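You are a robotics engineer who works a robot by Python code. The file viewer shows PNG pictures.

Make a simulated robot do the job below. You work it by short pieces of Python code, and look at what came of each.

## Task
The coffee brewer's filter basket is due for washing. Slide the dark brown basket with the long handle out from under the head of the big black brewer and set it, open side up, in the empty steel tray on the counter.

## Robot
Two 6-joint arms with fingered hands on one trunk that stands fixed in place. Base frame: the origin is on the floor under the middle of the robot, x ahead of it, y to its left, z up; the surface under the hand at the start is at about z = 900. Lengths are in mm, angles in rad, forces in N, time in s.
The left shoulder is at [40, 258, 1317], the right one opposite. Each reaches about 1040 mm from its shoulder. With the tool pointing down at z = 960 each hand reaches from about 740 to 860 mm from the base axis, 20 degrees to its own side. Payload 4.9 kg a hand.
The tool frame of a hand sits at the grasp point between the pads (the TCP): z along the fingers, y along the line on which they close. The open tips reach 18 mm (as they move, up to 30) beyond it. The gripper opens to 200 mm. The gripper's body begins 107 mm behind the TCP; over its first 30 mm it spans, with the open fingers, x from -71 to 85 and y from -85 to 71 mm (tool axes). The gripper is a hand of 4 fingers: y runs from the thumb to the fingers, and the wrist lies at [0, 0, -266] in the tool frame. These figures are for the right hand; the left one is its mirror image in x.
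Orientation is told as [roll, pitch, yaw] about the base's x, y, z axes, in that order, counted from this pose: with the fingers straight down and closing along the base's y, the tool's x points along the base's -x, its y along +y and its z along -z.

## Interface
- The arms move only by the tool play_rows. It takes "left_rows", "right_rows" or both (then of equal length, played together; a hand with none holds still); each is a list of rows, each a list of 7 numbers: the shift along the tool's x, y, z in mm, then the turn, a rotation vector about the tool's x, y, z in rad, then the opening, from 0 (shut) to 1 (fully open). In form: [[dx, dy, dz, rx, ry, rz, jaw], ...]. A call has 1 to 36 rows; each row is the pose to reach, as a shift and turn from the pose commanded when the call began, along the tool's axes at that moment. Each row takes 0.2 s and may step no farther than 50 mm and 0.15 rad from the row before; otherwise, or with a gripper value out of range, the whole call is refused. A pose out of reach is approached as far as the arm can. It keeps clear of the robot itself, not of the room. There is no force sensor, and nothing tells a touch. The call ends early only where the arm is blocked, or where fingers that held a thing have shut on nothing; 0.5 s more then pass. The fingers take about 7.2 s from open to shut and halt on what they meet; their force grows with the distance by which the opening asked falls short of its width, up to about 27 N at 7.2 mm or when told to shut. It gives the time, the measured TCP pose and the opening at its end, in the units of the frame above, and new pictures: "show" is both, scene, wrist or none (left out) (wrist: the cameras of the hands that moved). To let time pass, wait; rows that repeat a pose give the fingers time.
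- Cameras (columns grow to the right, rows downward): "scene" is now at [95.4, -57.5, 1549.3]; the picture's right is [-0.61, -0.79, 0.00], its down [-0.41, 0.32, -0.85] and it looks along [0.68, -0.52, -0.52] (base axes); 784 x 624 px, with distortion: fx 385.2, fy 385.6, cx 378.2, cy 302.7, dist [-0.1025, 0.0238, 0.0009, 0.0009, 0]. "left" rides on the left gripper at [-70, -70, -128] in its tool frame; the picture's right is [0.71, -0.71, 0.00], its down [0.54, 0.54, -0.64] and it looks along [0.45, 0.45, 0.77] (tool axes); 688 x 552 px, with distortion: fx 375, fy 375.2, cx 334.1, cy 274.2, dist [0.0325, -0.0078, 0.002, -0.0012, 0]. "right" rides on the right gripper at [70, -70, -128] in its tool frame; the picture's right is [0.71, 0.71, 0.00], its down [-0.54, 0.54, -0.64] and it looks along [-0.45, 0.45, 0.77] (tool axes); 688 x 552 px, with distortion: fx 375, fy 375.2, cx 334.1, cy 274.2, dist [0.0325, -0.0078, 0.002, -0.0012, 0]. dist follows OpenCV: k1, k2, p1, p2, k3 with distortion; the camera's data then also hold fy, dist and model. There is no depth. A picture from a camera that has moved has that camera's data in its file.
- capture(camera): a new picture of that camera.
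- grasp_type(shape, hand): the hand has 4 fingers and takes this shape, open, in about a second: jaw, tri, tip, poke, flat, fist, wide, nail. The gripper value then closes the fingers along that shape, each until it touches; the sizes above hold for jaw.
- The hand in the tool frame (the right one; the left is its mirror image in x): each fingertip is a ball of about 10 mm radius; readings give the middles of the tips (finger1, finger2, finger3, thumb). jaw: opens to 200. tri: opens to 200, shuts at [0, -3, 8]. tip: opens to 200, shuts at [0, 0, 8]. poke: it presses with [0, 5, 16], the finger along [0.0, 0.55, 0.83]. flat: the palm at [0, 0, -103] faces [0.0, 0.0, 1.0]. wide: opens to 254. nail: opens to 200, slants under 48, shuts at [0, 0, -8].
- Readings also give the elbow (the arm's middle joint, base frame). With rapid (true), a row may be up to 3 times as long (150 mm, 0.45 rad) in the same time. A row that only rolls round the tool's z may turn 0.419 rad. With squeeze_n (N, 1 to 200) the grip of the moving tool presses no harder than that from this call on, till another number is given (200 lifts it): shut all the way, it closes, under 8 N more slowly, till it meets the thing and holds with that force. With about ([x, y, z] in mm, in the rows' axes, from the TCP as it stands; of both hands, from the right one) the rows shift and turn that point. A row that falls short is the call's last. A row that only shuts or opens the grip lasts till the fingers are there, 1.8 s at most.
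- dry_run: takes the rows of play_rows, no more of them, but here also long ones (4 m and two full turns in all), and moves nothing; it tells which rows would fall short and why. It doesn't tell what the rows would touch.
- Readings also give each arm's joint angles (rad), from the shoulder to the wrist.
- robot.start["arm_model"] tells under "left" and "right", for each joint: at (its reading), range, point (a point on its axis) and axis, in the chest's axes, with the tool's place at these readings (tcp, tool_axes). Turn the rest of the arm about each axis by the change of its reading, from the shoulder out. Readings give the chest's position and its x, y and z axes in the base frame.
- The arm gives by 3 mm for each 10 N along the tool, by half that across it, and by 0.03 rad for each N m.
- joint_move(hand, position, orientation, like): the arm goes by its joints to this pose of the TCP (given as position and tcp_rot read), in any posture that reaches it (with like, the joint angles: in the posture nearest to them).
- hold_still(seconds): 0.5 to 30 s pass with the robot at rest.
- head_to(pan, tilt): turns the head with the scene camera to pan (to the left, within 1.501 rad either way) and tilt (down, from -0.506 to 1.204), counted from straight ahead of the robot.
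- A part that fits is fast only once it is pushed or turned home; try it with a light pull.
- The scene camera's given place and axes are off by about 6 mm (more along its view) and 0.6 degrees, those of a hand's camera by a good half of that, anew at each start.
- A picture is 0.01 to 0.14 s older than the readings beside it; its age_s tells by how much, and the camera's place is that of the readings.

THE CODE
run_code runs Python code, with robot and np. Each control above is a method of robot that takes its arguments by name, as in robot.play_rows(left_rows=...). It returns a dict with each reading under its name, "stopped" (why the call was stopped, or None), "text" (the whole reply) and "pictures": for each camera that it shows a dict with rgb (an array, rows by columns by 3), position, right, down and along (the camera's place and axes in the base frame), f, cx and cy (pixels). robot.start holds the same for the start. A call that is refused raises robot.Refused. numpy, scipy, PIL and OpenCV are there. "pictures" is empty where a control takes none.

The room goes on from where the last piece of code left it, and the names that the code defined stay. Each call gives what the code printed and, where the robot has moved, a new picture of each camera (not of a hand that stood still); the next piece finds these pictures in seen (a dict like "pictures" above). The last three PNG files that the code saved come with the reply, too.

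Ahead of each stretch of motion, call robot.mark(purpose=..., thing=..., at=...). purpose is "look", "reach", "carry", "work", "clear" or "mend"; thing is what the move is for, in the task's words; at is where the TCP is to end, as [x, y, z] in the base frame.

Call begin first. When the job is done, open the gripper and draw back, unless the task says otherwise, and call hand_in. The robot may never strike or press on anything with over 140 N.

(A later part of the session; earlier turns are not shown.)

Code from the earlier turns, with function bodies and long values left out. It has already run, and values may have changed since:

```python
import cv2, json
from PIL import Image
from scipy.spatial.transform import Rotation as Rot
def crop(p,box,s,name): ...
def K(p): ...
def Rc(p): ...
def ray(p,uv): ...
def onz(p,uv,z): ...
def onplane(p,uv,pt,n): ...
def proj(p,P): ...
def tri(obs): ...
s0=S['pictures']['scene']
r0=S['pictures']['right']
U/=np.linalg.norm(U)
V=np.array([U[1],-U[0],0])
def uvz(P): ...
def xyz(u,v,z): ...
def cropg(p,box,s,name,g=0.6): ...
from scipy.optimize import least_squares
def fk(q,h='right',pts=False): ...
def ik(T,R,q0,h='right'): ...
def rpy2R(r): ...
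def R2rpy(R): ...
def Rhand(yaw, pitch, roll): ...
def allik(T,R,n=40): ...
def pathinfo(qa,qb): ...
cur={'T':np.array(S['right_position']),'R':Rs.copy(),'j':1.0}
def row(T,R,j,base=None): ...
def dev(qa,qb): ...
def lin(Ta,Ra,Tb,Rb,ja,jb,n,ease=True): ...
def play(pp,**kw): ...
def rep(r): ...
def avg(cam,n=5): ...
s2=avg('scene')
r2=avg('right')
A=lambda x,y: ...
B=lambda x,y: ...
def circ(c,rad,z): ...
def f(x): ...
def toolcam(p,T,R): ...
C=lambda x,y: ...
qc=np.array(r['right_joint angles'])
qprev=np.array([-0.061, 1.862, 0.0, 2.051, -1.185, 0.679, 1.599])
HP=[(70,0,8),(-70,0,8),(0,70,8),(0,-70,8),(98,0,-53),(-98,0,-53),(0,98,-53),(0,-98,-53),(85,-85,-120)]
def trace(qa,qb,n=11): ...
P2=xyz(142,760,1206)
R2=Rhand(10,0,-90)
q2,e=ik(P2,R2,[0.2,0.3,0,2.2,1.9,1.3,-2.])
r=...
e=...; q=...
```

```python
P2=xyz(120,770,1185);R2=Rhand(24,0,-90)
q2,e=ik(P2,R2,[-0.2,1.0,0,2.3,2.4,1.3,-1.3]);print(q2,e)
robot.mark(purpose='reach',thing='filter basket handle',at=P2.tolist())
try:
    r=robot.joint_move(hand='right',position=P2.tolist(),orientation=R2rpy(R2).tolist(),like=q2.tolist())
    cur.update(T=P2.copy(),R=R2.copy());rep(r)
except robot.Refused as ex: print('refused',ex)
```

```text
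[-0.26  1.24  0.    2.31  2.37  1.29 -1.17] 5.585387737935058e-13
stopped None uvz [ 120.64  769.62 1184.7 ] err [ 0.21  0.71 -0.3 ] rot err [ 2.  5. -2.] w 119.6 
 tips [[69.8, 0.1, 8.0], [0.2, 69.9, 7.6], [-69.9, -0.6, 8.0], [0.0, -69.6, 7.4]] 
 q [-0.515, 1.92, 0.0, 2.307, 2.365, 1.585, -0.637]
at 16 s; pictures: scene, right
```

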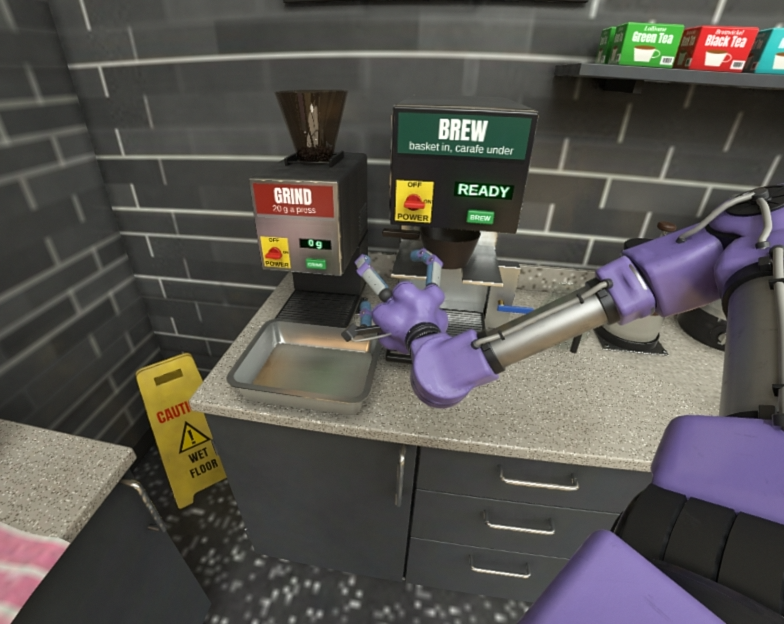

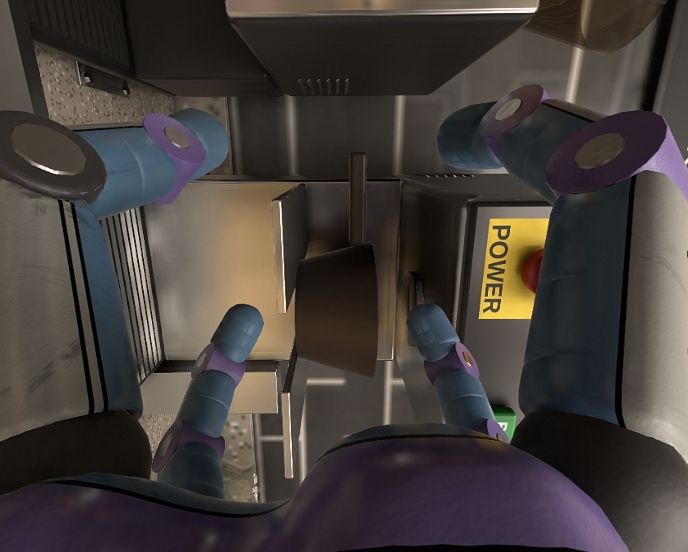

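```python
s3=avg('scene');r3=avg('right')
qc=np.array(r['right_joint angles'])
Tq,Rq,Pq=fk(qc,pts=True)
Wc=cur['T']+cur['R']@np.array([0,0,-265.7]);print('wrist offset',Wc-Pq[5],Rot.from_matrix(cur['R'].T@Rq).as_rotvec())
qf=qc.copy();qf[1]=np.pi/2
ys=[fk(np.r_[qc[0],a,qc[2:]],pts=True)[2][5][1] for a in np.linspace(1.3,1.9,61)];gap=Pq[5][1]-min(ys);print('fold gap',gap,np.linspace(1.3,1.9,61)[np.argmin(ys)])
ax=Pq[5]-Pq[1];ax/=np.linalg.norm(ax)
def pose_w(W,R,j=.6): return (W+R@np.array([0,0,265.7]),R,j)
Pg=xyz(190,810,1206);Rg=Rhand(-15,0,-90)
def foldpath(d,rot,back,nrot=2):
    pp=[pose_w(Wc+np.array([0,-gap*0.6,0]),cur['R']),pose_w(Wc+np.array([0,-gap*.92,0]),cur['R']),pose_w(Wc+np.array([0,-gap-d,0]),Rot.from_rotvec(ax*rot).as_matrix()@cur['R'])]
    for k in range(1,nrot+1):
        pp.append(pose_w(Wc+np.array([0,-gap+back*k*k,0]),Rot.from_rotvec(ax*rot*(k+1)).as_matrix()@cur['R']))
    Wa=pp[-1][0]+pp[-1][1]@np.array([0,0,-265.7]);Wb=Pg+Rg@np.array([0,0,-265.7])
    pp+=[pose_w(W,R,j) for W,R,j in lin(Wa,pp[-1][1],Wb,Rg,.6,.25,14)]
    return pp
for d in (0,1,2.5):
  for rot in (0,0.06,0.12):
    for back in (0.7,2.5):
        t=robot.dry_run(right_rows=[row(*p) for p in foldpath(d,rot,back)])['text'].split('\n')[0]
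        print(d,rot,back,t[:45],'...',t[t.find('('):][:70])
```

```text
wrist offset [-0.49  0.29  1.88] [ 0.  0. -0.]
fold gap 7.849654666375784 1.57
0 0 0.7 right hand would fall short: row 10, 11, 12,  ... (row 10: joint 2 at its end (1 is at the shoulder); short by 8.0 mm an
0 0 2.5 right hand would fall short: row 10, 11, 12,  ... (row 10: joint 2 at its end (1 is at the shoulder); short by 10.0 mm a
0 0.06 0.7 right hand would fall short: row 10, 11, 12,  ... (row 10: joint 2 at its end (1 is at the shoulder); short by 8.0 mm an
0 0.06 2.5 right hand would fall short: row 10, 11, 12,  ... (row 10: joint 2 at its end (1 is at the shoulder); short by 10.0 mm a
0 0.12 0.7 right hand would fall short: row 10, 11, 12,  ... (row 10: joint 2, 4 at its end (1 is at the shoulder); short by 9.0 mm
0 0.12 2.5 right hand would fall short: row 10, 11, 12,  ... (row 10: joint 2, 4 at its end (1 is at the shoulder); short by 11.0 m
1 0 0.7 right hand would fall short: row 10, 11, 12,  ... (row 10: joint 2 at its end (1 is at the shoulder); short by 8.0 mm an
1 0 2.5 right hand would fall short: row 10, 11, 12,  ... (row 10: joint 2 at its end (1 is at the shoulder); short by 10.0 mm a
1 0.06 0.7 right hand would fall short: row 10, 11, 12,  ... (row 10: joint 2 at its end (1 is at the shoulder); short by 8.0 mm an
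1 0.06 2.5 right hand would fall short: row 10, 11, 12,  ... (row 10: joint 2 at its end (1 is at the shoulder); short by 10.0 mm a
1 0.12 0.7 right hand would fall short: row 10, 11, 12,  ... (row 10: joint 2, 4 at its end (1 is at the shoulder); short by 9.0 mm
1 0.12 2.5 right hand would fall short: row 10, 11, 12,  ... (row 10: joint 2, 4 at its end (1 is at the shoulder); short by 11.0 m
2.5 0 0.7 right hand would fall short: row 10, 11, 12,  ... (row 10: joint 2 at its end (1 is at the shoulder); short by 8.0 mm an
2.5 0 2.5 right hand would fall short: row 10, 11, 12,  ... (row 10: joint 2 at its end (1 is at the shoulder); short by 10.0 mm a
2.5 0.06 0.7 right hand would fall short: row 10, 11, 12,  ... (row 10: joint 2 at its end (1 is at the shoulder); short by 8.0 mm an
2.5 0.06 2.5 right hand would fall short: row 10, 11, 12,  ... (row 10: joint 2 at its end (1 is at the shoulder); short by 10.0 mm a
2.5 0.12 0.7 right hand would fall short: row 10, 11, 12,  ... (row 10: joint 2, 4 at its end (1 is at the shoulder); short by 9.0 mm
2.5 0.12 2.5 right hand would fall short: row 10, 11, 12,  ... (row 10: joint 2, 4 at its end (1 is at the shoulder); short by 11.0 m
at 16 s; pictures: scene
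```

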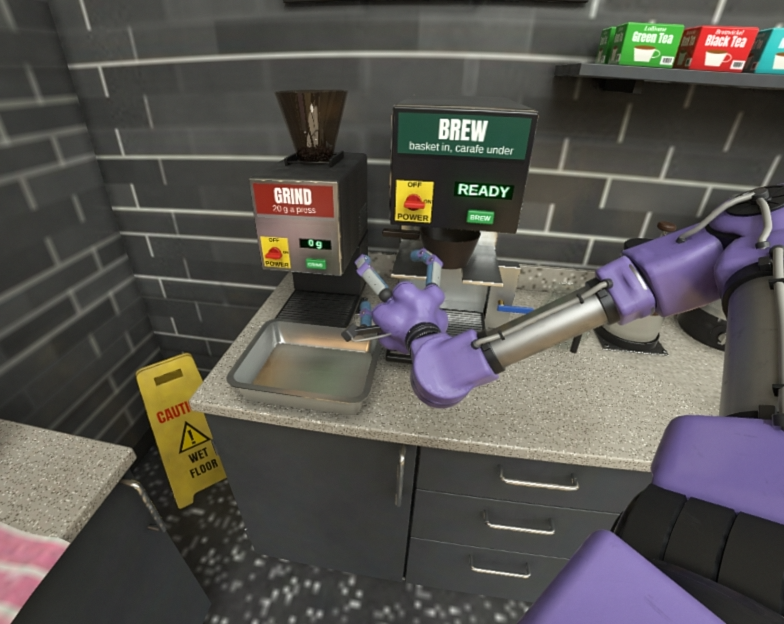

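```python
def dr(pp):
    t=robot.dry_run(right_rows=[row(*p) for p in pp])['text'].split('\n')[0]
    return 'OK' if t.startswith('every') else t[29:60]+' ... '+t[t.find('('):][:110]
for d in (0,2,4,6,10,20): print(d,dr([pose_w(Wc+np.array([0,-gap-d,0]),cur['R'])]))
def foldpath2(d,rot,nrot):
    pp=[pose_w(Wc+np.array([0,-gap*0.7,0]),cur['R']),pose_w(Wc+np.array([0,-gap-d,0]),cur['R'])]
    for k in range(1,nrot+1):
        pp.append(pose_w(Wc+np.array([0,-gap-d*(1-k/nrot),0]),Rot.from_rotvec(ax*rot*k).as_matrix()@cur['R']))
    pp.append(pose_w(Wc+np.array([0,-gap+3,0]),Rot.from_rotvec(ax*rot*(nrot+1)).as_matrix()@cur['R']))
    Wa=pp[-1][0]+pp[-1][1]@np.array([0,0,-265.7]);Wb=Pg+Rg@np.array([0,0,-265.7])
    pp+=[pose_w(W,R,j) for W,R,j in lin(Wa,pp[-1][1],Wb,Rg,.6,.25,12)]
    return pp
for d in (-1,1,4,8):
  for rot in (-0.12,0.12):
    for nrot in (1,4):
        print(d,rot,nrot,dr(foldpath2(d,rot,nrot)))
```

```text
0 OK
2 OK
4 OK
6 OK
10 row 1 (row 1: the arm can't tak ... (row 1: the arm can't take that pose from this posture; short by 5.0 mm and 0.0 rad; no clear posture reaches 
20 row 1 (row 1: the arm can't tak ... (row 1: the arm can't take that pose from this posture; short by 15.0 mm and 0.0 rad; no clear posture reaches
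-1 -0.12 1 row 8, 9, 10, 11, 12, 13, 14, 1 ... (row 8: joint 2 at its end (1 is at the shoulder); short by 5.0 mm and 0.035 rad; another posture of the arm r
-1 -0.12 4 row 11, 12, 13, 14, 15, 16, 17, ... (row 11: joint 2 at its end (1 is at the shoulder); short by 6.0 mm and 0.052 rad; another posture of the arm 
-1 0.12 1 row 8, 9, 10, 11, 12, 13, 14, 1 ... (row 8: joint 2 at its end (1 is at the shoulder); short by 6.0 mm and 0.035 rad; another posture of the arm r
-1 0.12 4 row 11, 12, 13, 14, 15, 16, 17, ... (row 11: joint 4 at its end (1 is at the shoulder); short by 11.0 mm and 0.07 rad; another posture of the arm 
1 -0.12 1 row 8, 9, 10, 11, 12, 13, 14, 1 ... (row 8: joint 2 at its end (1 is at the shoulder); short by 5.0 mm and 0.035 rad; another posture of the arm r
1 -0.12 4 row 11, 12, 13, 14, 15, 16, 17, ... (row 11: joint 2 at its end (1 is at the shoulder); short by 6.0 mm and 0.052 rad; another posture of the arm 
1 0.12 1 row 8, 9, 10, 11, 12, 13, 14, 1 ... (row 8: joint 2 at its end (1 is at the shoulder); short by 6.0 mm and 0.035 rad; another posture of the arm r
1 0.12 4 row 11, 12, 13, 14, 15, 16, 17, ... (row 11: joint 4 at its end (1 is at the shoulder); short by 11.0 mm and 0.07 rad; another posture of the arm 
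4 -0.12 1 row 8, 9, 10, 11, 12, 13, 14, 1 ... (row 8: joint 2 at its end (1 is at the shoulder); short by 5.0 mm and 0.035 rad; another posture of the arm r
4 -0.12 4 row 11, 12, 13, 14, 15, 16, 17, ... (row 11: joint 2 at its end (1 is at the shoulder); short by 6.0 mm and 0.052 rad; another posture of the arm 
4 0.12 1 row 8, 9, 10, 11, 12, 13, 14, 1 ... (row 8: joint 2 at its end (1 is at the shoulder); short by 6.0 mm and 0.035 rad; another posture of the arm r
4 0.12 4 OK
8 -0.12 1 row 2, 8, 9, 10, 11, 12, 13, 14 ... (row 2: the arm can't take that pose from this posture; short by 3.0 mm and 0.0 rad; another posture of the ar
8 -0.12 4 row 2, 11, 12, 13, 14, 15, 16,  ... (row 2: the arm can't take that pose from this posture; short by 3.0 mm and 0.0 rad; another posture of the ar
8 0.12 1 row 2 (row 2: the arm can't tak ... (row 2: the arm can't take that pose from this posture; short by 3.0 mm and 0.0 rad; another posture of the ar
8 0.12 4 row 2 (row 2: the arm can't tak ... (row 2: the arm can't take that pose from this posture; short by 3.0 mm and 0.0 rad; another posture of the ar
at 16 s; pictures: scene
```

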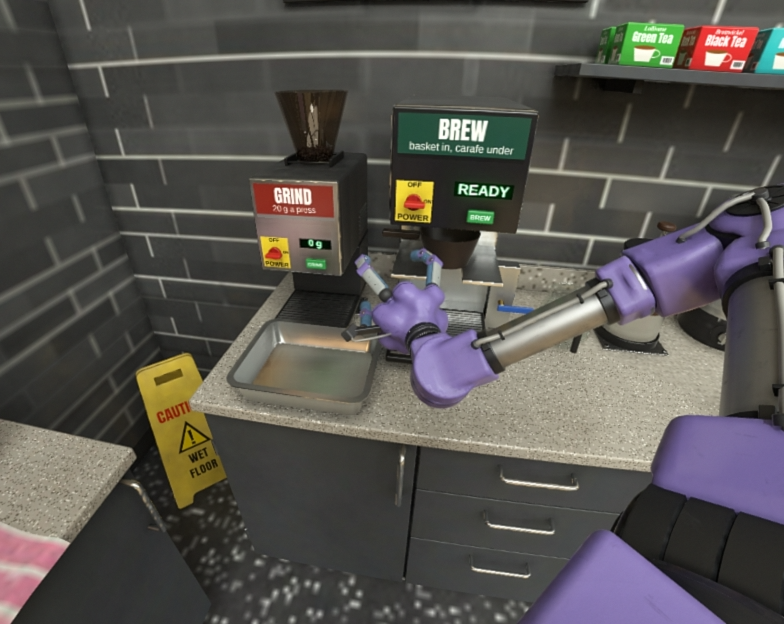

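```python
im=s0['rgb'].copy()
for P in [(55,-630,1300),(47,-582,1130),(63,-493,1026),(98,-372,965),(219,-204,991),(281,-360,1048),(342,-179,1108)]:
    for dz in (0,-100):
        uv=proj(s0,np.array(P)+[0,0,dz])[0];print(P,uv.round());cv2.circle(im,tuple(int(a) for a in uv),5,(255,0,0),-1)
Image.fromarray(im).save('a.png')
def foldpath3(d,rot,nrot,dend,n=12):
    pp=[pose_w(Wc+np.array([0,-gap,0]),cur['R']),pose_w(Wc+np.array([0,-gap-d+1,0]),cur['R'])]
    for k in range(1,nrot+1):
        pp.append(pose_w(Wc+np.array([0,-gap-d,0]),Rot.from_rotvec(ax*rot*k).as_matrix()@cur['R']))
    pp.append(pose_w(Wc+np.array([0,-gap-dend,0]),Rot.from_rotvec(ax*rot*(nrot+1)).as_matrix()@cur['R']))
    Wa=pp[-1][0]+pp[-1][1]@np.array([0,0,-265.7]);Wb=Pg+Rg@np.array([0,0,-265.7])
    pp+=[pose_w(W,R,j) for W,R,j in lin(Wa,pp[-1][1],Wb,Rg,.6,.25,n)]
    return pp
for d in (3,4,5,6,7):
  print(d,[(rot,nrot,dr(foldpath3(d,rot,nrot,1))[:9]) for rot in (0.05,0.08,0.12) for nrot in (1,2,3)])
```

```text
(55, -630, 1300) [797. 345.]
(55, -630, 1300) [752. 407.]
(47, -582, 1130) [722. 466.]
(47, -582, 1130) [688. 509.]
(63, -493, 1026) [651. 543.]
(63, -493, 1026) [624. 576.]
(98, -372, 965) [567. 605.]
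(98, -372, 965) [547. 631.]
(219, -204, 991) [412. 607.]
(219, -204, 991) [408. 634.]
(281, -360, 1048) [466. 479.]
(281, -360, 1048) [458. 515.]
(342, -179, 1108) [335. 495.]
(342, -179, 1108) [340. 535.]
3 [(0.05, 1, 'row 8, 9,'), (0.05, 2, 'row 9, 10'), (0.05, 3, 'row 10, 1'), (0.08, 1, 'row 8, 9,'), (0.08, 2, 'row 9, 10'), (0.08, 3, 'row 10, 1'), (0.12, 1, 'row 8, 9,'), (0.12, 2, 'row 9, 10'), (0.12, 3, 'row 10, 1')]
4 [(0.05, 1, 'OK'), (0.05, 2, 'OK'), (0.05, 3, 'OK'), (0.08, 1, 'OK'), (0.08, 2, 'OK'), (0.08, 3, 'OK'), (0.12, 1, 'row 8, 9,'), (0.12, 2, 'OK'), (0.12, 3, 'OK')]
5 [(0.05, 1, 'OK'), (0.05, 2, 'OK'), (0.05, 3, 'OK'), (0.08, 1, 'OK'), (0.08, 2, 'OK'), (0.08, 3, 'OK'), (0.12, 1, 'OK'), (0.12, 2, 'OK'), (0.12, 3, 'OK')]
6 [(0.05, 1, 'OK'), (0.05, 2, 'OK'), (0.05, 3, 'OK'), (0.08, 1, 'OK'), (0.08, 2, 'OK'), (0.08, 3, 'OK'), (0.12, 1, 'OK'), (0.12, 2, 'OK'), (0.12, 3, 'OK')]
7 [(0.05, 1, 'row 3 (ro'), (0.05, 2, 'row 3, 4,'), (0.05, 3, 'row 3, 4 '), (0.08, 1, 'row 3, 8,'), (0.08, 2, 'row 3, 4 '), (0.08, 3, 'row 3, 4 '), (0.12, 1, 'row 3, 8,'), (0.12, 2, 'row 3, 4 '), (0.12, 3, 'row 3, 4 ')]
at 16 s; pictures: scene, a.png
```

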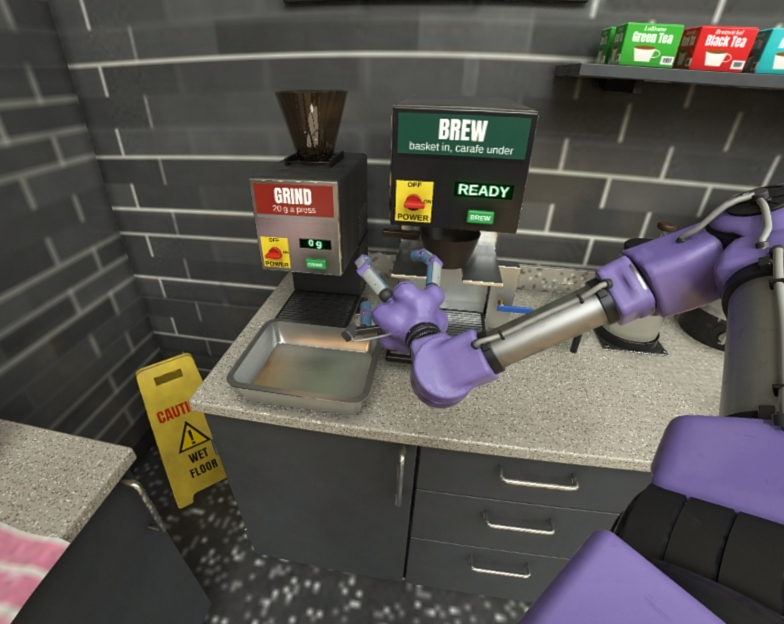

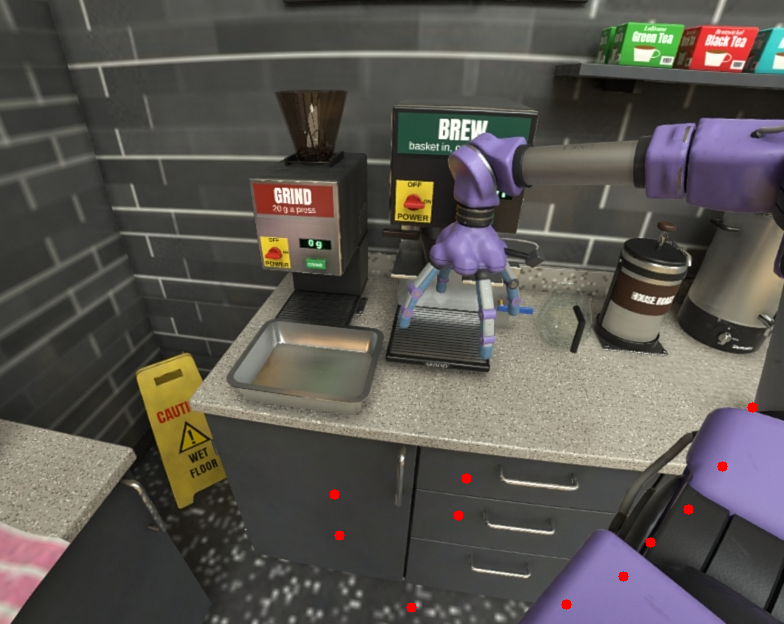

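```python
Rg=Rhand(-15,0,-90);Pgr=xyz(145,979,1206);Pg=Pgr-Rg[:,2]*150
d,rot,nrot=5.2,0.05,3
pp=[pose_w(Wc+np.array([0,-gap,0]),cur['R'],.58),pose_w(Wc+np.array([0,-gap-d+1,0]),cur['R'],.56)]
for k in range(1,nrot+1): pp.append(pose_w(Wc+np.array([0,-gap-d,0]),Rot.from_rotvec(ax*rot*k).as_matrix()@cur['R'],.56-.02*k))
pp.append(pose_w(Wc+np.array([0,-gap-3,0]),Rot.from_rotvec(ax*rot*(nrot+1)).as_matrix()@cur['R'],.48))
Wa=pp[-1][0]+pp[-1][1]@np.array([0,0,-265.7]);Wb=Pg+Rg@np.array([0,0,-265.7]);Ra=pp[-1][1]
rv=Rot.from_matrix(Ra.T@Rg).as_rotvec()
for s in np.linspace(0,1,21)[1:]:
    e=3*s*s-2*s**3;pp.append(pose_w(Wa+(Wb-Wa)*e,Ra@Rot.from_rotvec(rv*e).as_matrix(),max(.21,.48-.4*s)))
print([uvz(p[0]).round().tolist() for p in pp[::3]])
t=dr(pp);print(t)
if t=='OK':
    robot.mark(purpose='reach',thing='filter basket handle',at=Pg.tolist())
    r=play(pp)
```

```text
[[115.0, 776.0, 1185.0], [102.0, 783.0, 1183.0], [96.0, 786.0, 1181.0], [105.0, 795.0, 1182.0], [121.0, 809.0, 1185.0], [140.0, 822.0, 1190.0], [159.0, 830.0, 1196.0], [174.0, 834.0, 1202.0], [183.0, 834.0, 1206.0]]
OK
stopped None uvz [ 184.64  833.42 1205.7 ] err [ 0.13  1.06 -0.3 ] rot err [ 2.  0. -0.] w 42.0 
 tips [[29.5, -0.5, 7.6], [0.1, 29.8, 7.9], [-30.1, 0.1, 7.8], [-0.6, -30.3, 8.5]] 
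 q [0.463, -0.014, 0.0, 1.738, 1.461, 1.4, -1.874]
at 21 s; pictures: scene, right
```

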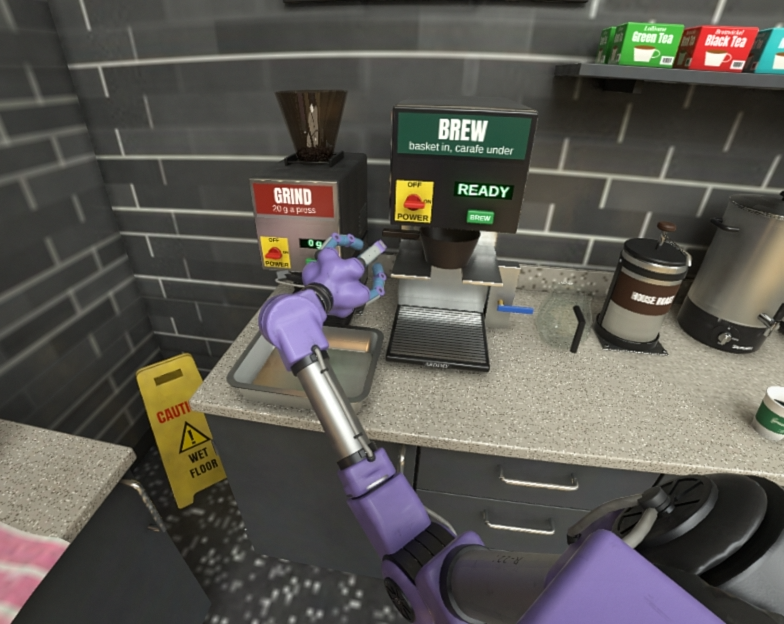

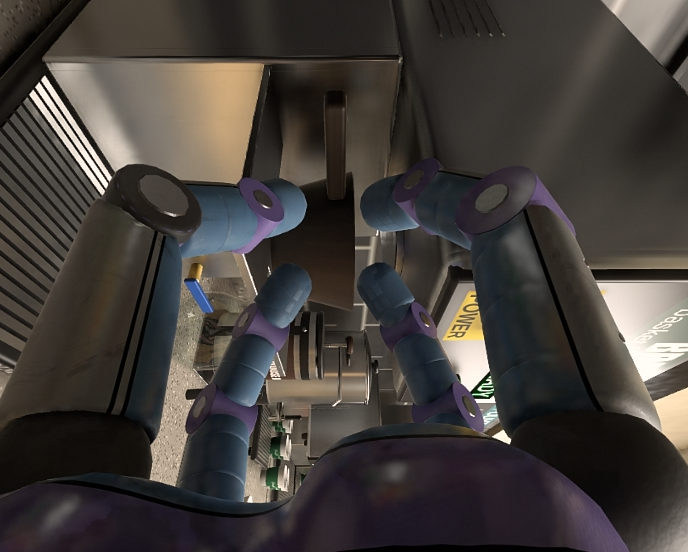

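```python
s4=avg('scene');r4=avg('right')
T4,R4=cur['T'].copy(),cur['R'].copy()
print(uvz(r4['position']))
camT=dict(r4);camT.update(position=np.array([70,-70,-128.]),right=np.array([.7071,.7071,0]),down=np.array([-.5417,.5417,-.6428]),along=np.array([-.4545,.4545,.766]))
for off in (-11,-13):
    print('f1',onplane(camT,(491,197),[0,off,0],np.array([0,1,0.])),'thumb',onplane(camT,(163,195),[-off,0,0],np.array([1,0,0.])))
print(proj(camT,r['right_fingertips']))
cropg(r4,(200,50,500,350),4,'a.png')
cropg(r3,(255,135,535,395),4,'b.png')
cropg(s4,(280,195,420,315),8,'c.png')
```

```text
[ 312.82  735.75 1205.5 ]
f1 [ 65.49 -11.   -44.96] thumb [ 11.   -68.14 -47.54]
f1 [ 65.65 -13.   -47.77] thumb [ 13.   -68.2  -50.27]
[[384.08 206.95]
 [377.85 283.67]
 [290.2  284.37]
 [281.04 206.25]]
at 21 s; pictures: a.png, b.png, c.png
```

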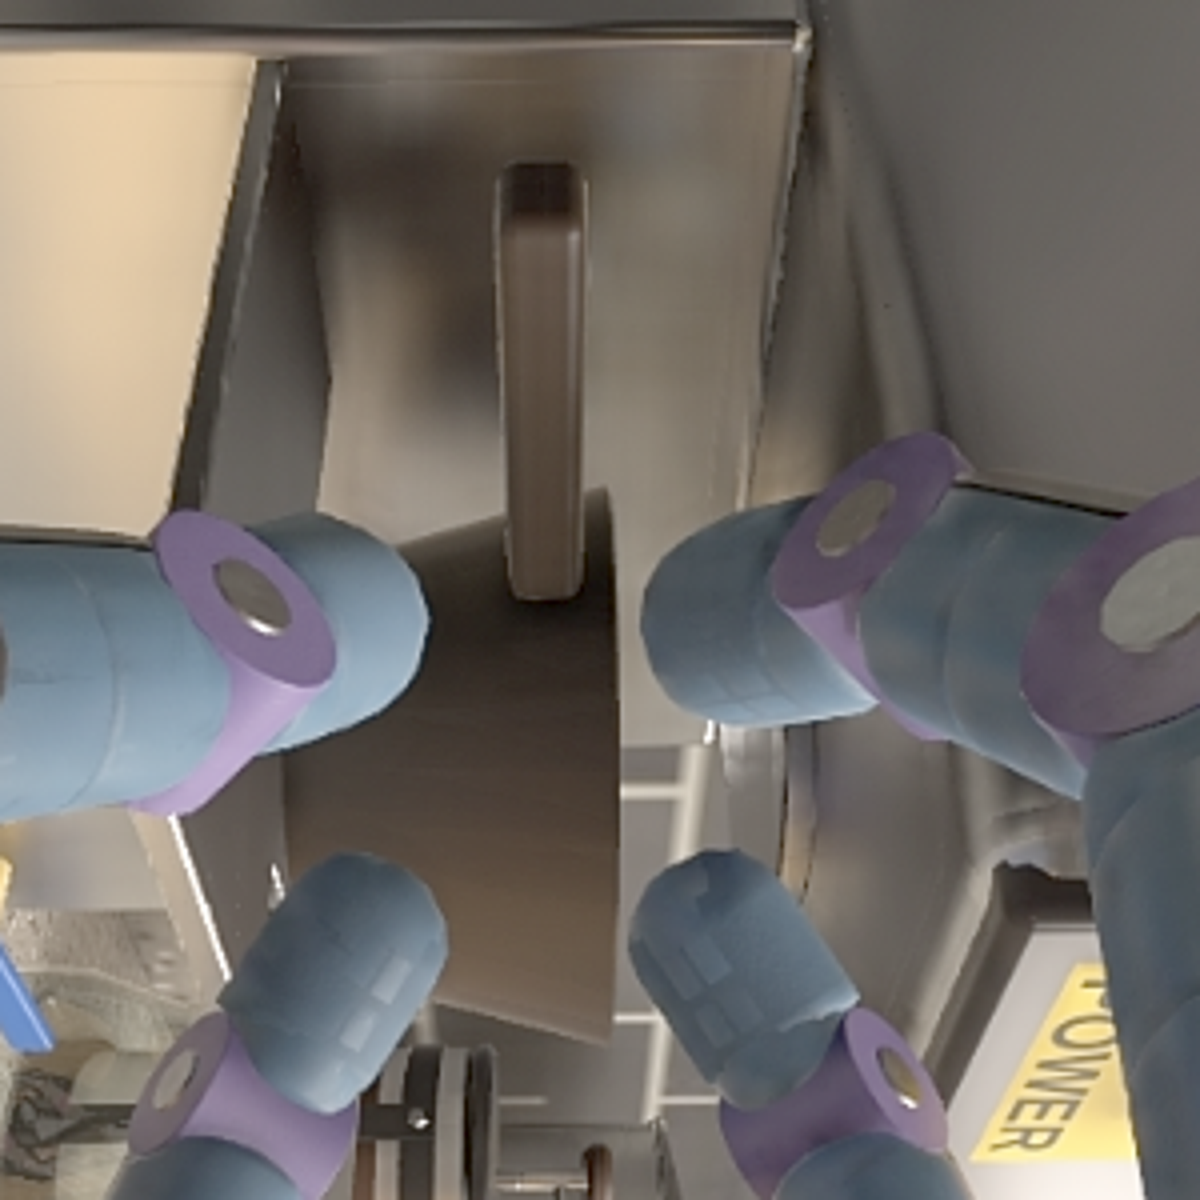

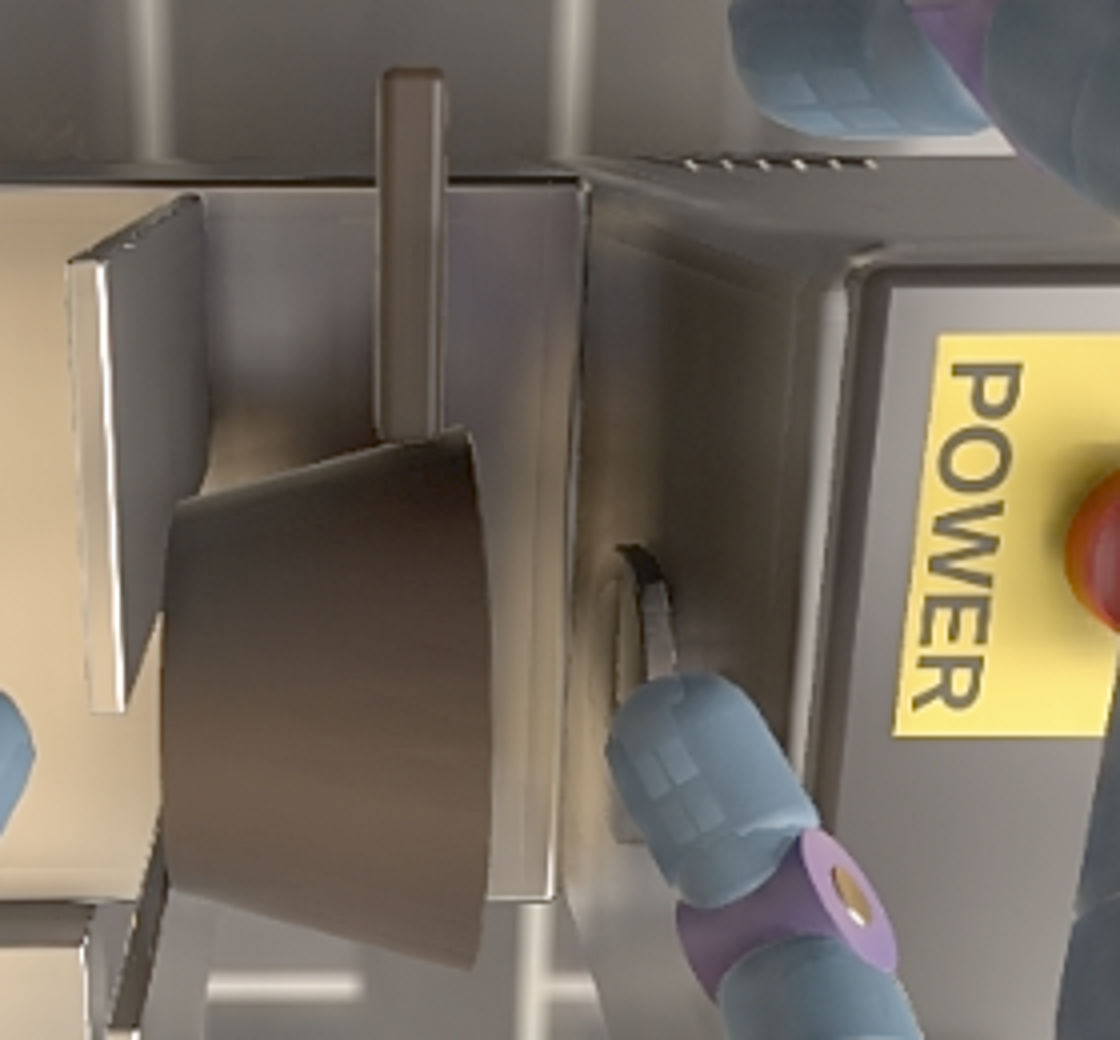

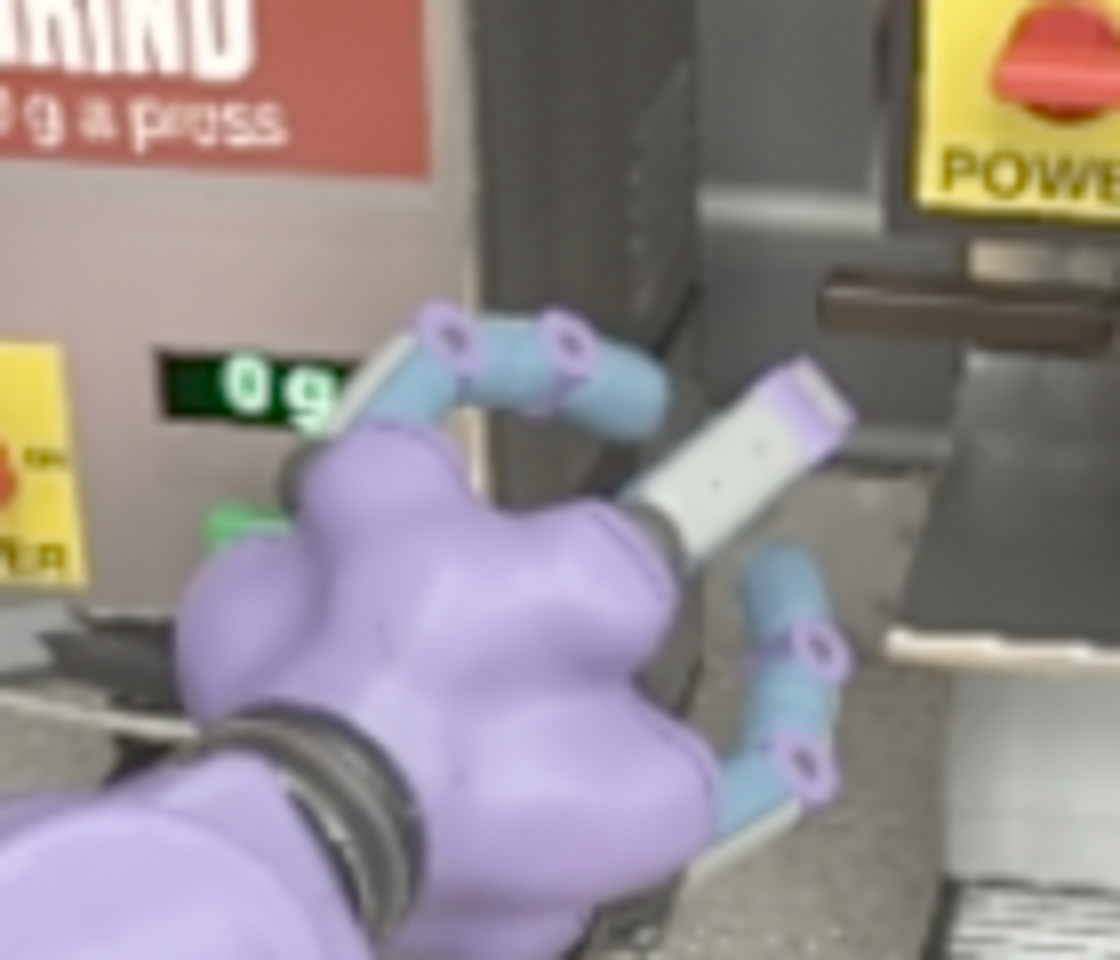

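```python
D4=lambda x,y:(200+x/4-.5,50+y/4-.5)
D3=lambda x,y:(255+x/4-.5,135+y/4-.5)
E4=lambda x,y:(280+x/8-.5,195+y/8-.5)
obs={
'h end front mid':[(r4,D4(540,222)),(r3,D3(410,68)),(r2,B(515,88)),(s4,E4(820,306))],
'h root front mid':[(r4,D4(544,599)),(r3,D3(408,441)),(r2,B(512,510)),(s4,E4(1112,333))],
'column top':[(r4,D4(808,38)),(r3,D3(588,183)),(r2,B(752,172))],
'shelf back L':[(r4,D4(284,62)),(r3,D3(201,197)),(r2,B(296,183))],
'shelf front L':[(r3,D3(106,262)),(r2,B(135,358)),(s4,E4(888,630))],
'shelf inner':[(r3,D3(125,712)),(r2,B(164,842)),(s2,A(502,692))],
'label bl':[(r4,D4(1076,965)),(r3,D3(940,336)),(r2,B(1040,480)),(s4,E4(920,207))],
'label br':[(r4,D4(972,1161)),(r3,D3(894,735)),(s2,A(503,208))],
'drip FR':[(s0,(489,366)),(r0,(155,51))],
'drip BL':[(s0,(399,306)),(r0,(141,326))],
}
def adj(p,x):
    c=dict(p);k=x[:6] if p['f']>380 else x[6:12]
    R=Rc(p);R2_=R@Rot.from_rotvec(k[:3]*1e-3).as_matrix()
    c.update(right=R2_[:,0],down=R2_[:,1],along=R2_[:,2],position=p['position']+R@k[3:]);return c
names=list(obs);X0=np.array([tri(obs[n])[0] for n in names])
tipsT=np.array(r['right_fingertips'])
tipobs=[(0,D4(752,615)),(1,D4(714,932)),(2,D4(365,935)),(3,D4(318,620))]
def f(x):
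    out=[]
    for i,n in enumerate(names):
        for p,uv in obs[n]: out+=list((proj(adj(p,x),x[12+3*i:15+3*i])[0]-uv)/0.8)
    for k,uv in tipobs: out+=list((proj(adj(camT,x),tipsT[k])[0]-uv)/1.5)
    for k,uv in [(0,E4(628,400)),(2,E4(782,585))]: out+=list((proj(adj(s4,x),T4+R4@tipsT[k])[0]-uv)/1.)
    return np.r_[out,x[:3]/8,x[3:6]/5,x[6:9]/5,x[9:12]/3]
sol=least_squares(f,np.r_[np.zeros(12),X0.ravel()]);CAL=sol.x[:12];print(CAL,np.abs(sol.fun).max())
for i,n in enumerate(names): print(n,uvz(X0[i]).round(1),uvz(sol.x[12+3*i:15+3*i]).round(1))
a4=adj(r4,CAL);he=uvz(sol.x[12:15])
print('end back',uvz(onplane(a4,D4(540,161),xyz(*he),U)),'top/bot',uvz(onplane(a4,D4(587,240),xyz(*he),V)),uvz(onplane(a4,D4(496,240),xyz(*he),V)))
for n,o in [('grinder br',[(r2,(220,51)),(r3,(229,15)),(s3,(340,276))]),('grinder tr',[(r2,(508,47)),(r3,(538,12)),(s3,(337,181))]),('red label br',[(r2,(405,32)),(s3,(333,217))])]:
    X,e=tri([(adj(p,CAL),uv) for p,uv in o]);print(n,uvz(X),np.round(e,1))
```

```text
[-3.06 -0.25 -1.4   0.62 -2.07  5.41  4.24  1.04  6.1  -0.49  1.17  4.56] 2.6910986146144467
h end front mid [ 172.5  974.1 1206.7] [ 171.6  970.3 1206.4]
h root front mid [  85.7  974.  1206.9] [  86.3  972.5 1206.9]
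column top [ 143.7 1093.8 1267.9] [ 143.3 1091.2 1267.6]
shelf back L [ 139.5 1091.  1148.2] [ 139.8 1088.4 1149.7]
shelf front L [ 137.2  880.3 1148.4] [ 136.8  875.6 1149.4]
shelf inner [  48.6  887.8 1146.8] [  50.8  885.6 1147.8]
label bl [ 127.5  854.3 1284.2] [ 126.   854.5 1282.7]
label br [  56.7  856.4 1285.5] [  57.6  856.7 1284. ]
drip FR [-111.5  852.8  934.5] [-109.2  849.7  937.9]
drip BL [ 139.6 1089.7  934.2] [ 138.7 1087.2  932.6]
end back [ 171.57  988.9  1206.34] top/bot [ 168.48  970.26 1214.  ] [ 168.51  970.26 1198.97]
grinder br [ 258.43  906.94 1116.42] [3.5 2.9 6.4]
grinder tr [ 266.55  937.6  1335.96] [3.6 1.1 2.8]
red label br [ 277.69  934.57 1253.64] [4.4 4.4]
at 21 s; pictures: none, as the robot has not moved
```

```python
Rg=Rhand(-18,1.8,-90)
P5=xyz(168,943,1206.7)
pp=lin(cur['T'],cur['R'],P5,Rg,.185,.185,8);t=dr(pp);print(t)
if t=='OK':
    robot.mark(purpose='reach',thing='filter basket handle',at=xyz(150,975.5,1206.7).tolist())
    r=play(pp)
    s5=avg('scene');r5=avg('right');T5,R5=cur['T'].copy(),cur['R'].copy()
    cropg(r5,(130,120,530,480),3,'a.png');cropg(s5,(320,195,460,315),8,'c.png')
```

```text
OK
stopped None uvz [ 167.44  943.95 1205.5 ] err [ 0.23 -1.07 -1.2 ] rot err [-1.  4.  4.] w 36.5 
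 tips [[27.4, -0.3, 8.0], [0.0, 28.2, 8.1], [-28.0, 0.0, 8.1], [-0.2, -27.5, 8.0]] 
 q [0.654, 0.176, 0.0, 1.433, 1.599, 1.405, -1.759]
at 23 s; pictures: scene, right, a.png, c.png
```

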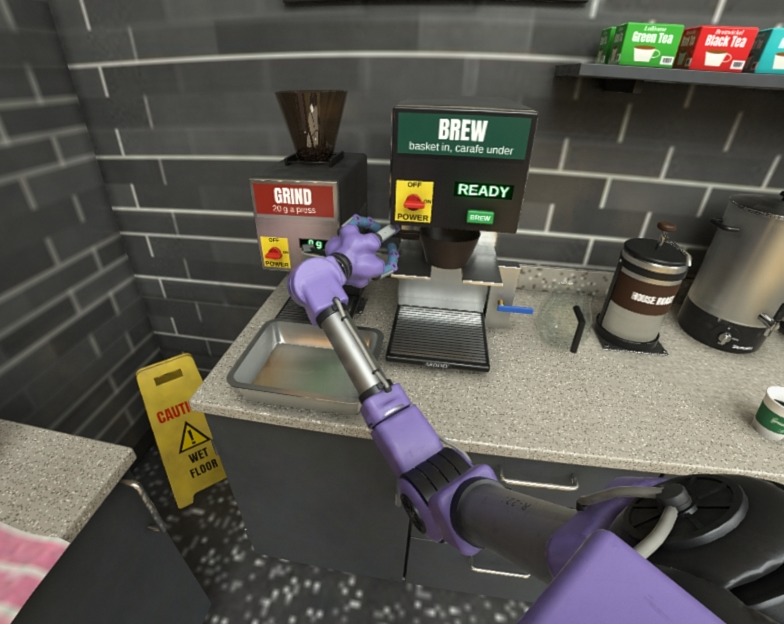

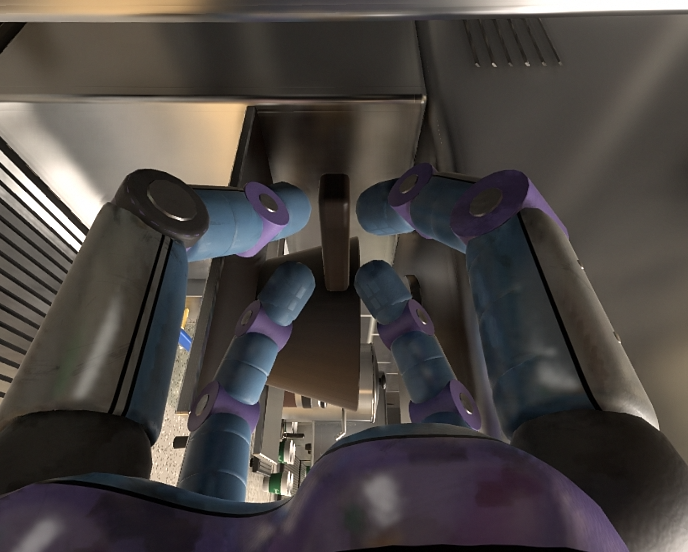

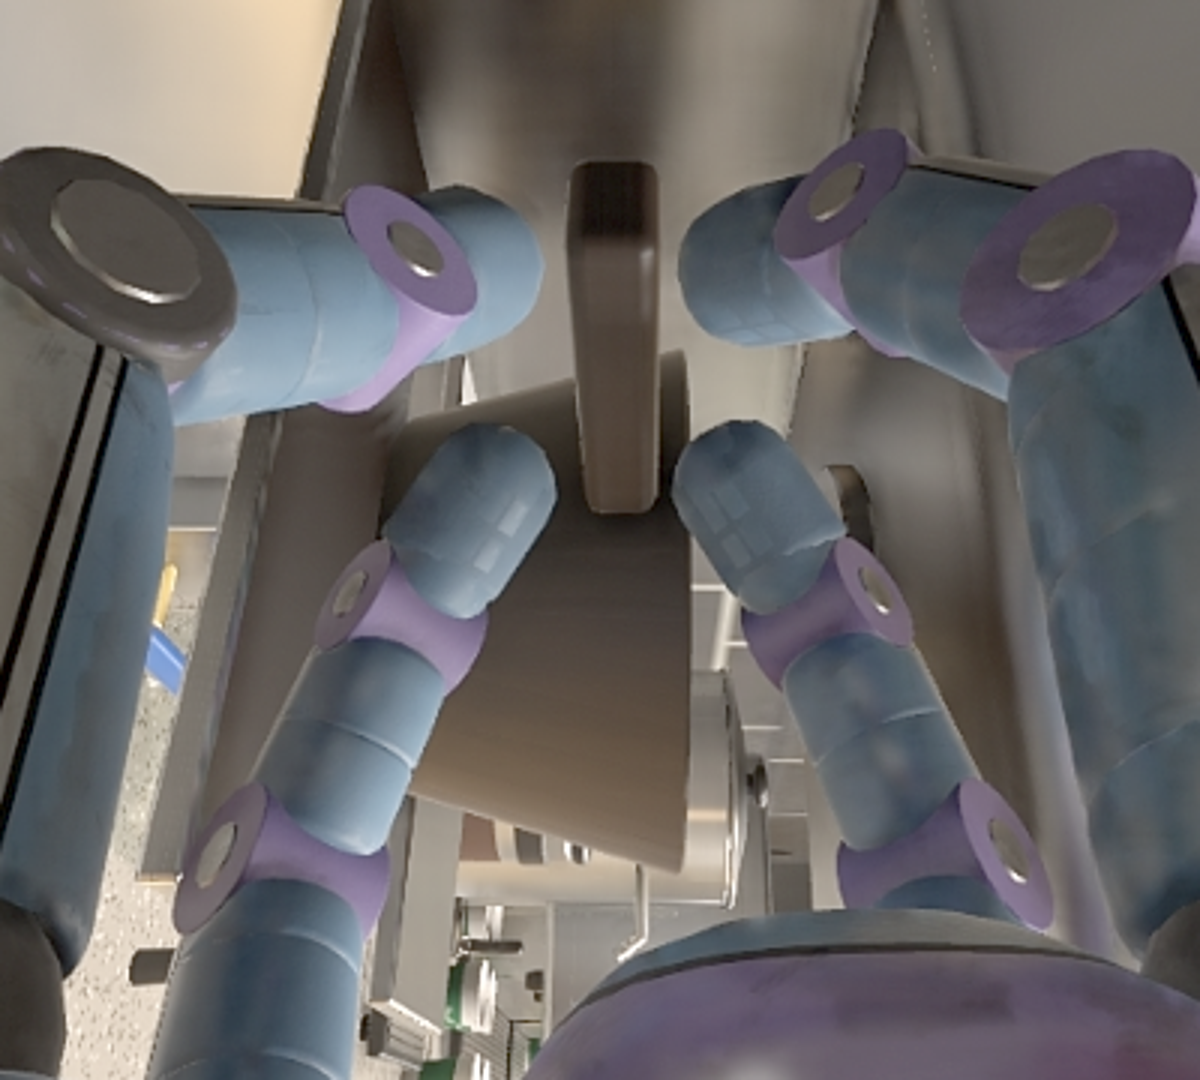

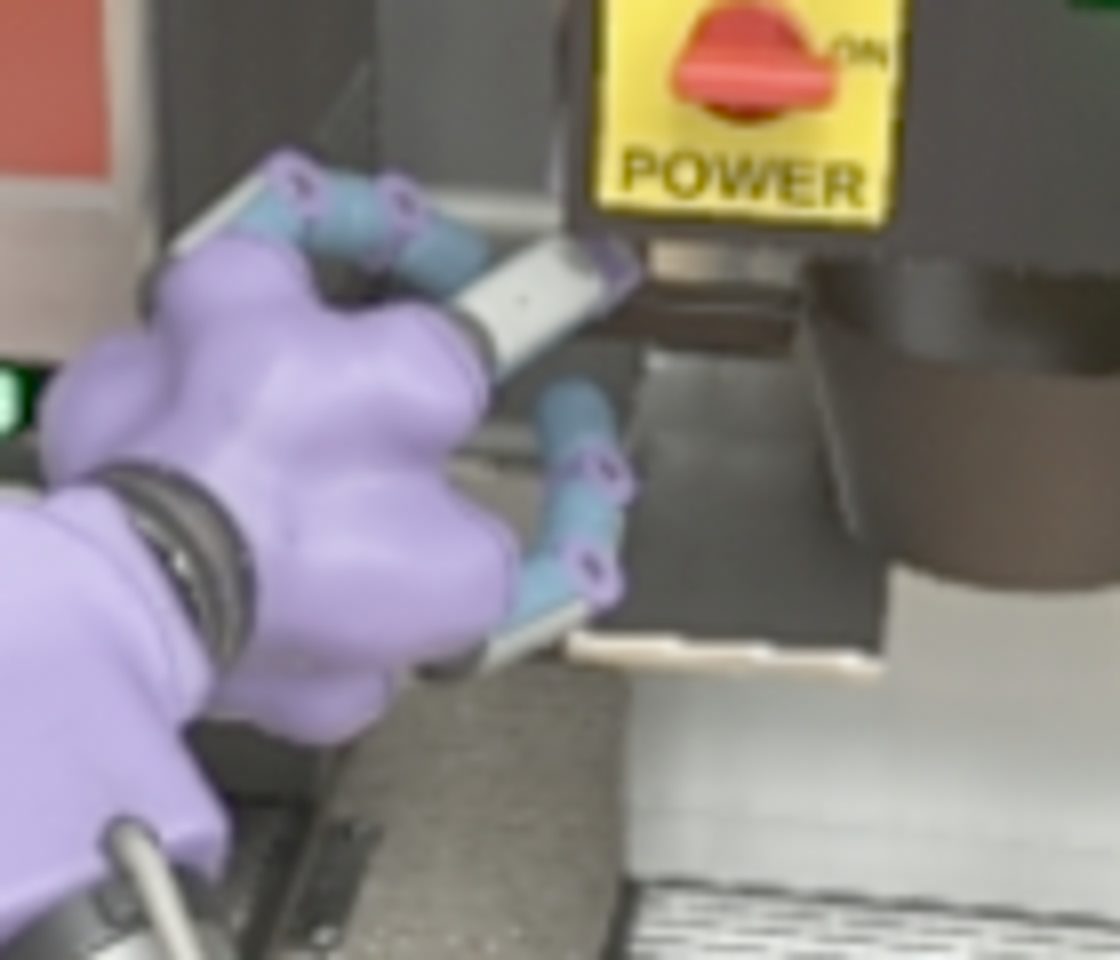

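```python
D5=lambda x,y:(130+x/3-.5,120+y/3-.5)
obs['h end front mid'].append((r5,D5(611,242)))
obs['h root front mid'].append((r5,D5(621,513)))
obs['column top'].append((r5,(425,96)))
obs['shelf back L'].append((r5,(256,106)))
obs['h end back']=[(r4,D4(540,161)),(r5,D5(615,160))]
names=list(obs);X0=np.array([tri(obs[n])[0] for n in names])
sol=least_squares(f,np.r_[np.zeros(12),X0.ravel()]);CAL=sol.x[:12];print(CAL,np.abs(sol.fun).max())
for i,n in enumerate(names): print(n,uvz(X0[i]).round(1),uvz(sol.x[12+3*i:15+3*i]).round(1))
a5=adj(r5,CAL)
for n,uv,u in [('shelf top',D5(207,760),139),('shelf bottom',D5(143,875),139),('low knuckle',D5(173,905),139),('up knuckle',D5(1053,905),139),('head round a',D5(1020,800),133),('head round b',D5(1075,800),143)]:
    print(n,uvz(onplane(a5,uv,xyz(u,0,0),U)))
```

```text
[-2.71 -0.4  -1.8   0.64 -1.28  5.47  4.96 -5.59  1.49  0.71  1.37  3.97] 3.6746640414591525
h end front mid [ 172.5  972.7 1206.4] [ 171.8  970.4 1205. ]
h root front mid [  85.8  973.7 1206.8] [  86.3  972.9 1205.5]
column top [ 143.4 1096.2 1267.4] [ 143.4 1093.3 1264.7]
shelf back L [ 139.7 1090.5 1148.1] [ 140.  1088.  1147.6]
shelf front L [ 137.2  880.3 1148.4] [ 136.8  875.3 1148.5]
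shelf inner [  48.6  887.8 1146.8] [  50.8  885.1 1147.1]
label bl [ 127.5  854.3 1284.2] [ 126.4  854.7 1282.3]
label br [  56.7  856.4 1285.5] [  58.   856.9 1283.6]
drip FR [-111.5  852.8  934.5] [-110.4  853.3  934.2]
drip BL [ 139.6 1089.7  934.2] [ 140.2 1093.4  930.3]
h end back [ 175.   986.5 1205.5] [ 173.4  986.1 1205.2]
shelf top [ 139.    901.54 1148.89]
shelf bottom [ 139.    885.96 1143.88]
low knuckle [ 139.    882.25 1148.82]
up knuckle [ 139.    884.76 1264.34]
head round a [ 133.   900.  1264.4]
head round b [ 143.    897.27 1268.36]
at 23 s; pictures: none, as the robot has not moved
```

```python
Rg=Rhand(-18,3.3,-90);P6=xyz(150.5,974,1207.1)
pp=[(xyz(168,946,1207.1),Rg,.185)]+lin(xyz(168,946,1207.1),Rg,P6,Rg,.185,.185,6)
robot.mark(purpose='reach',thing='filter basket handle',at=P6.tolist())
r=play(pp)
s6=avg('scene');r6=avg('right')
cropg(r6,(130,120,530,480),3,'a.png');cropg(s6,(340,195,500,315),7,'c.png')
```

```text
stopped None uvz [ 150.92  972.92 1206.  ] err [-0.42  1.08 -1.1 ] rot err [ 2.  4. -1.] w 36.5 
 tips [[27.4, -0.3, 8.0], [0.0, 28.2, 8.1], [-28.0, 0.0, 8.1], [-0.2, -27.5, 8.0]] 
 q [0.689, 0.241, 0.0, 1.379, 1.686, 1.393, -1.759]
at 25 s; pictures: scene, right, a.png, c.png
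```

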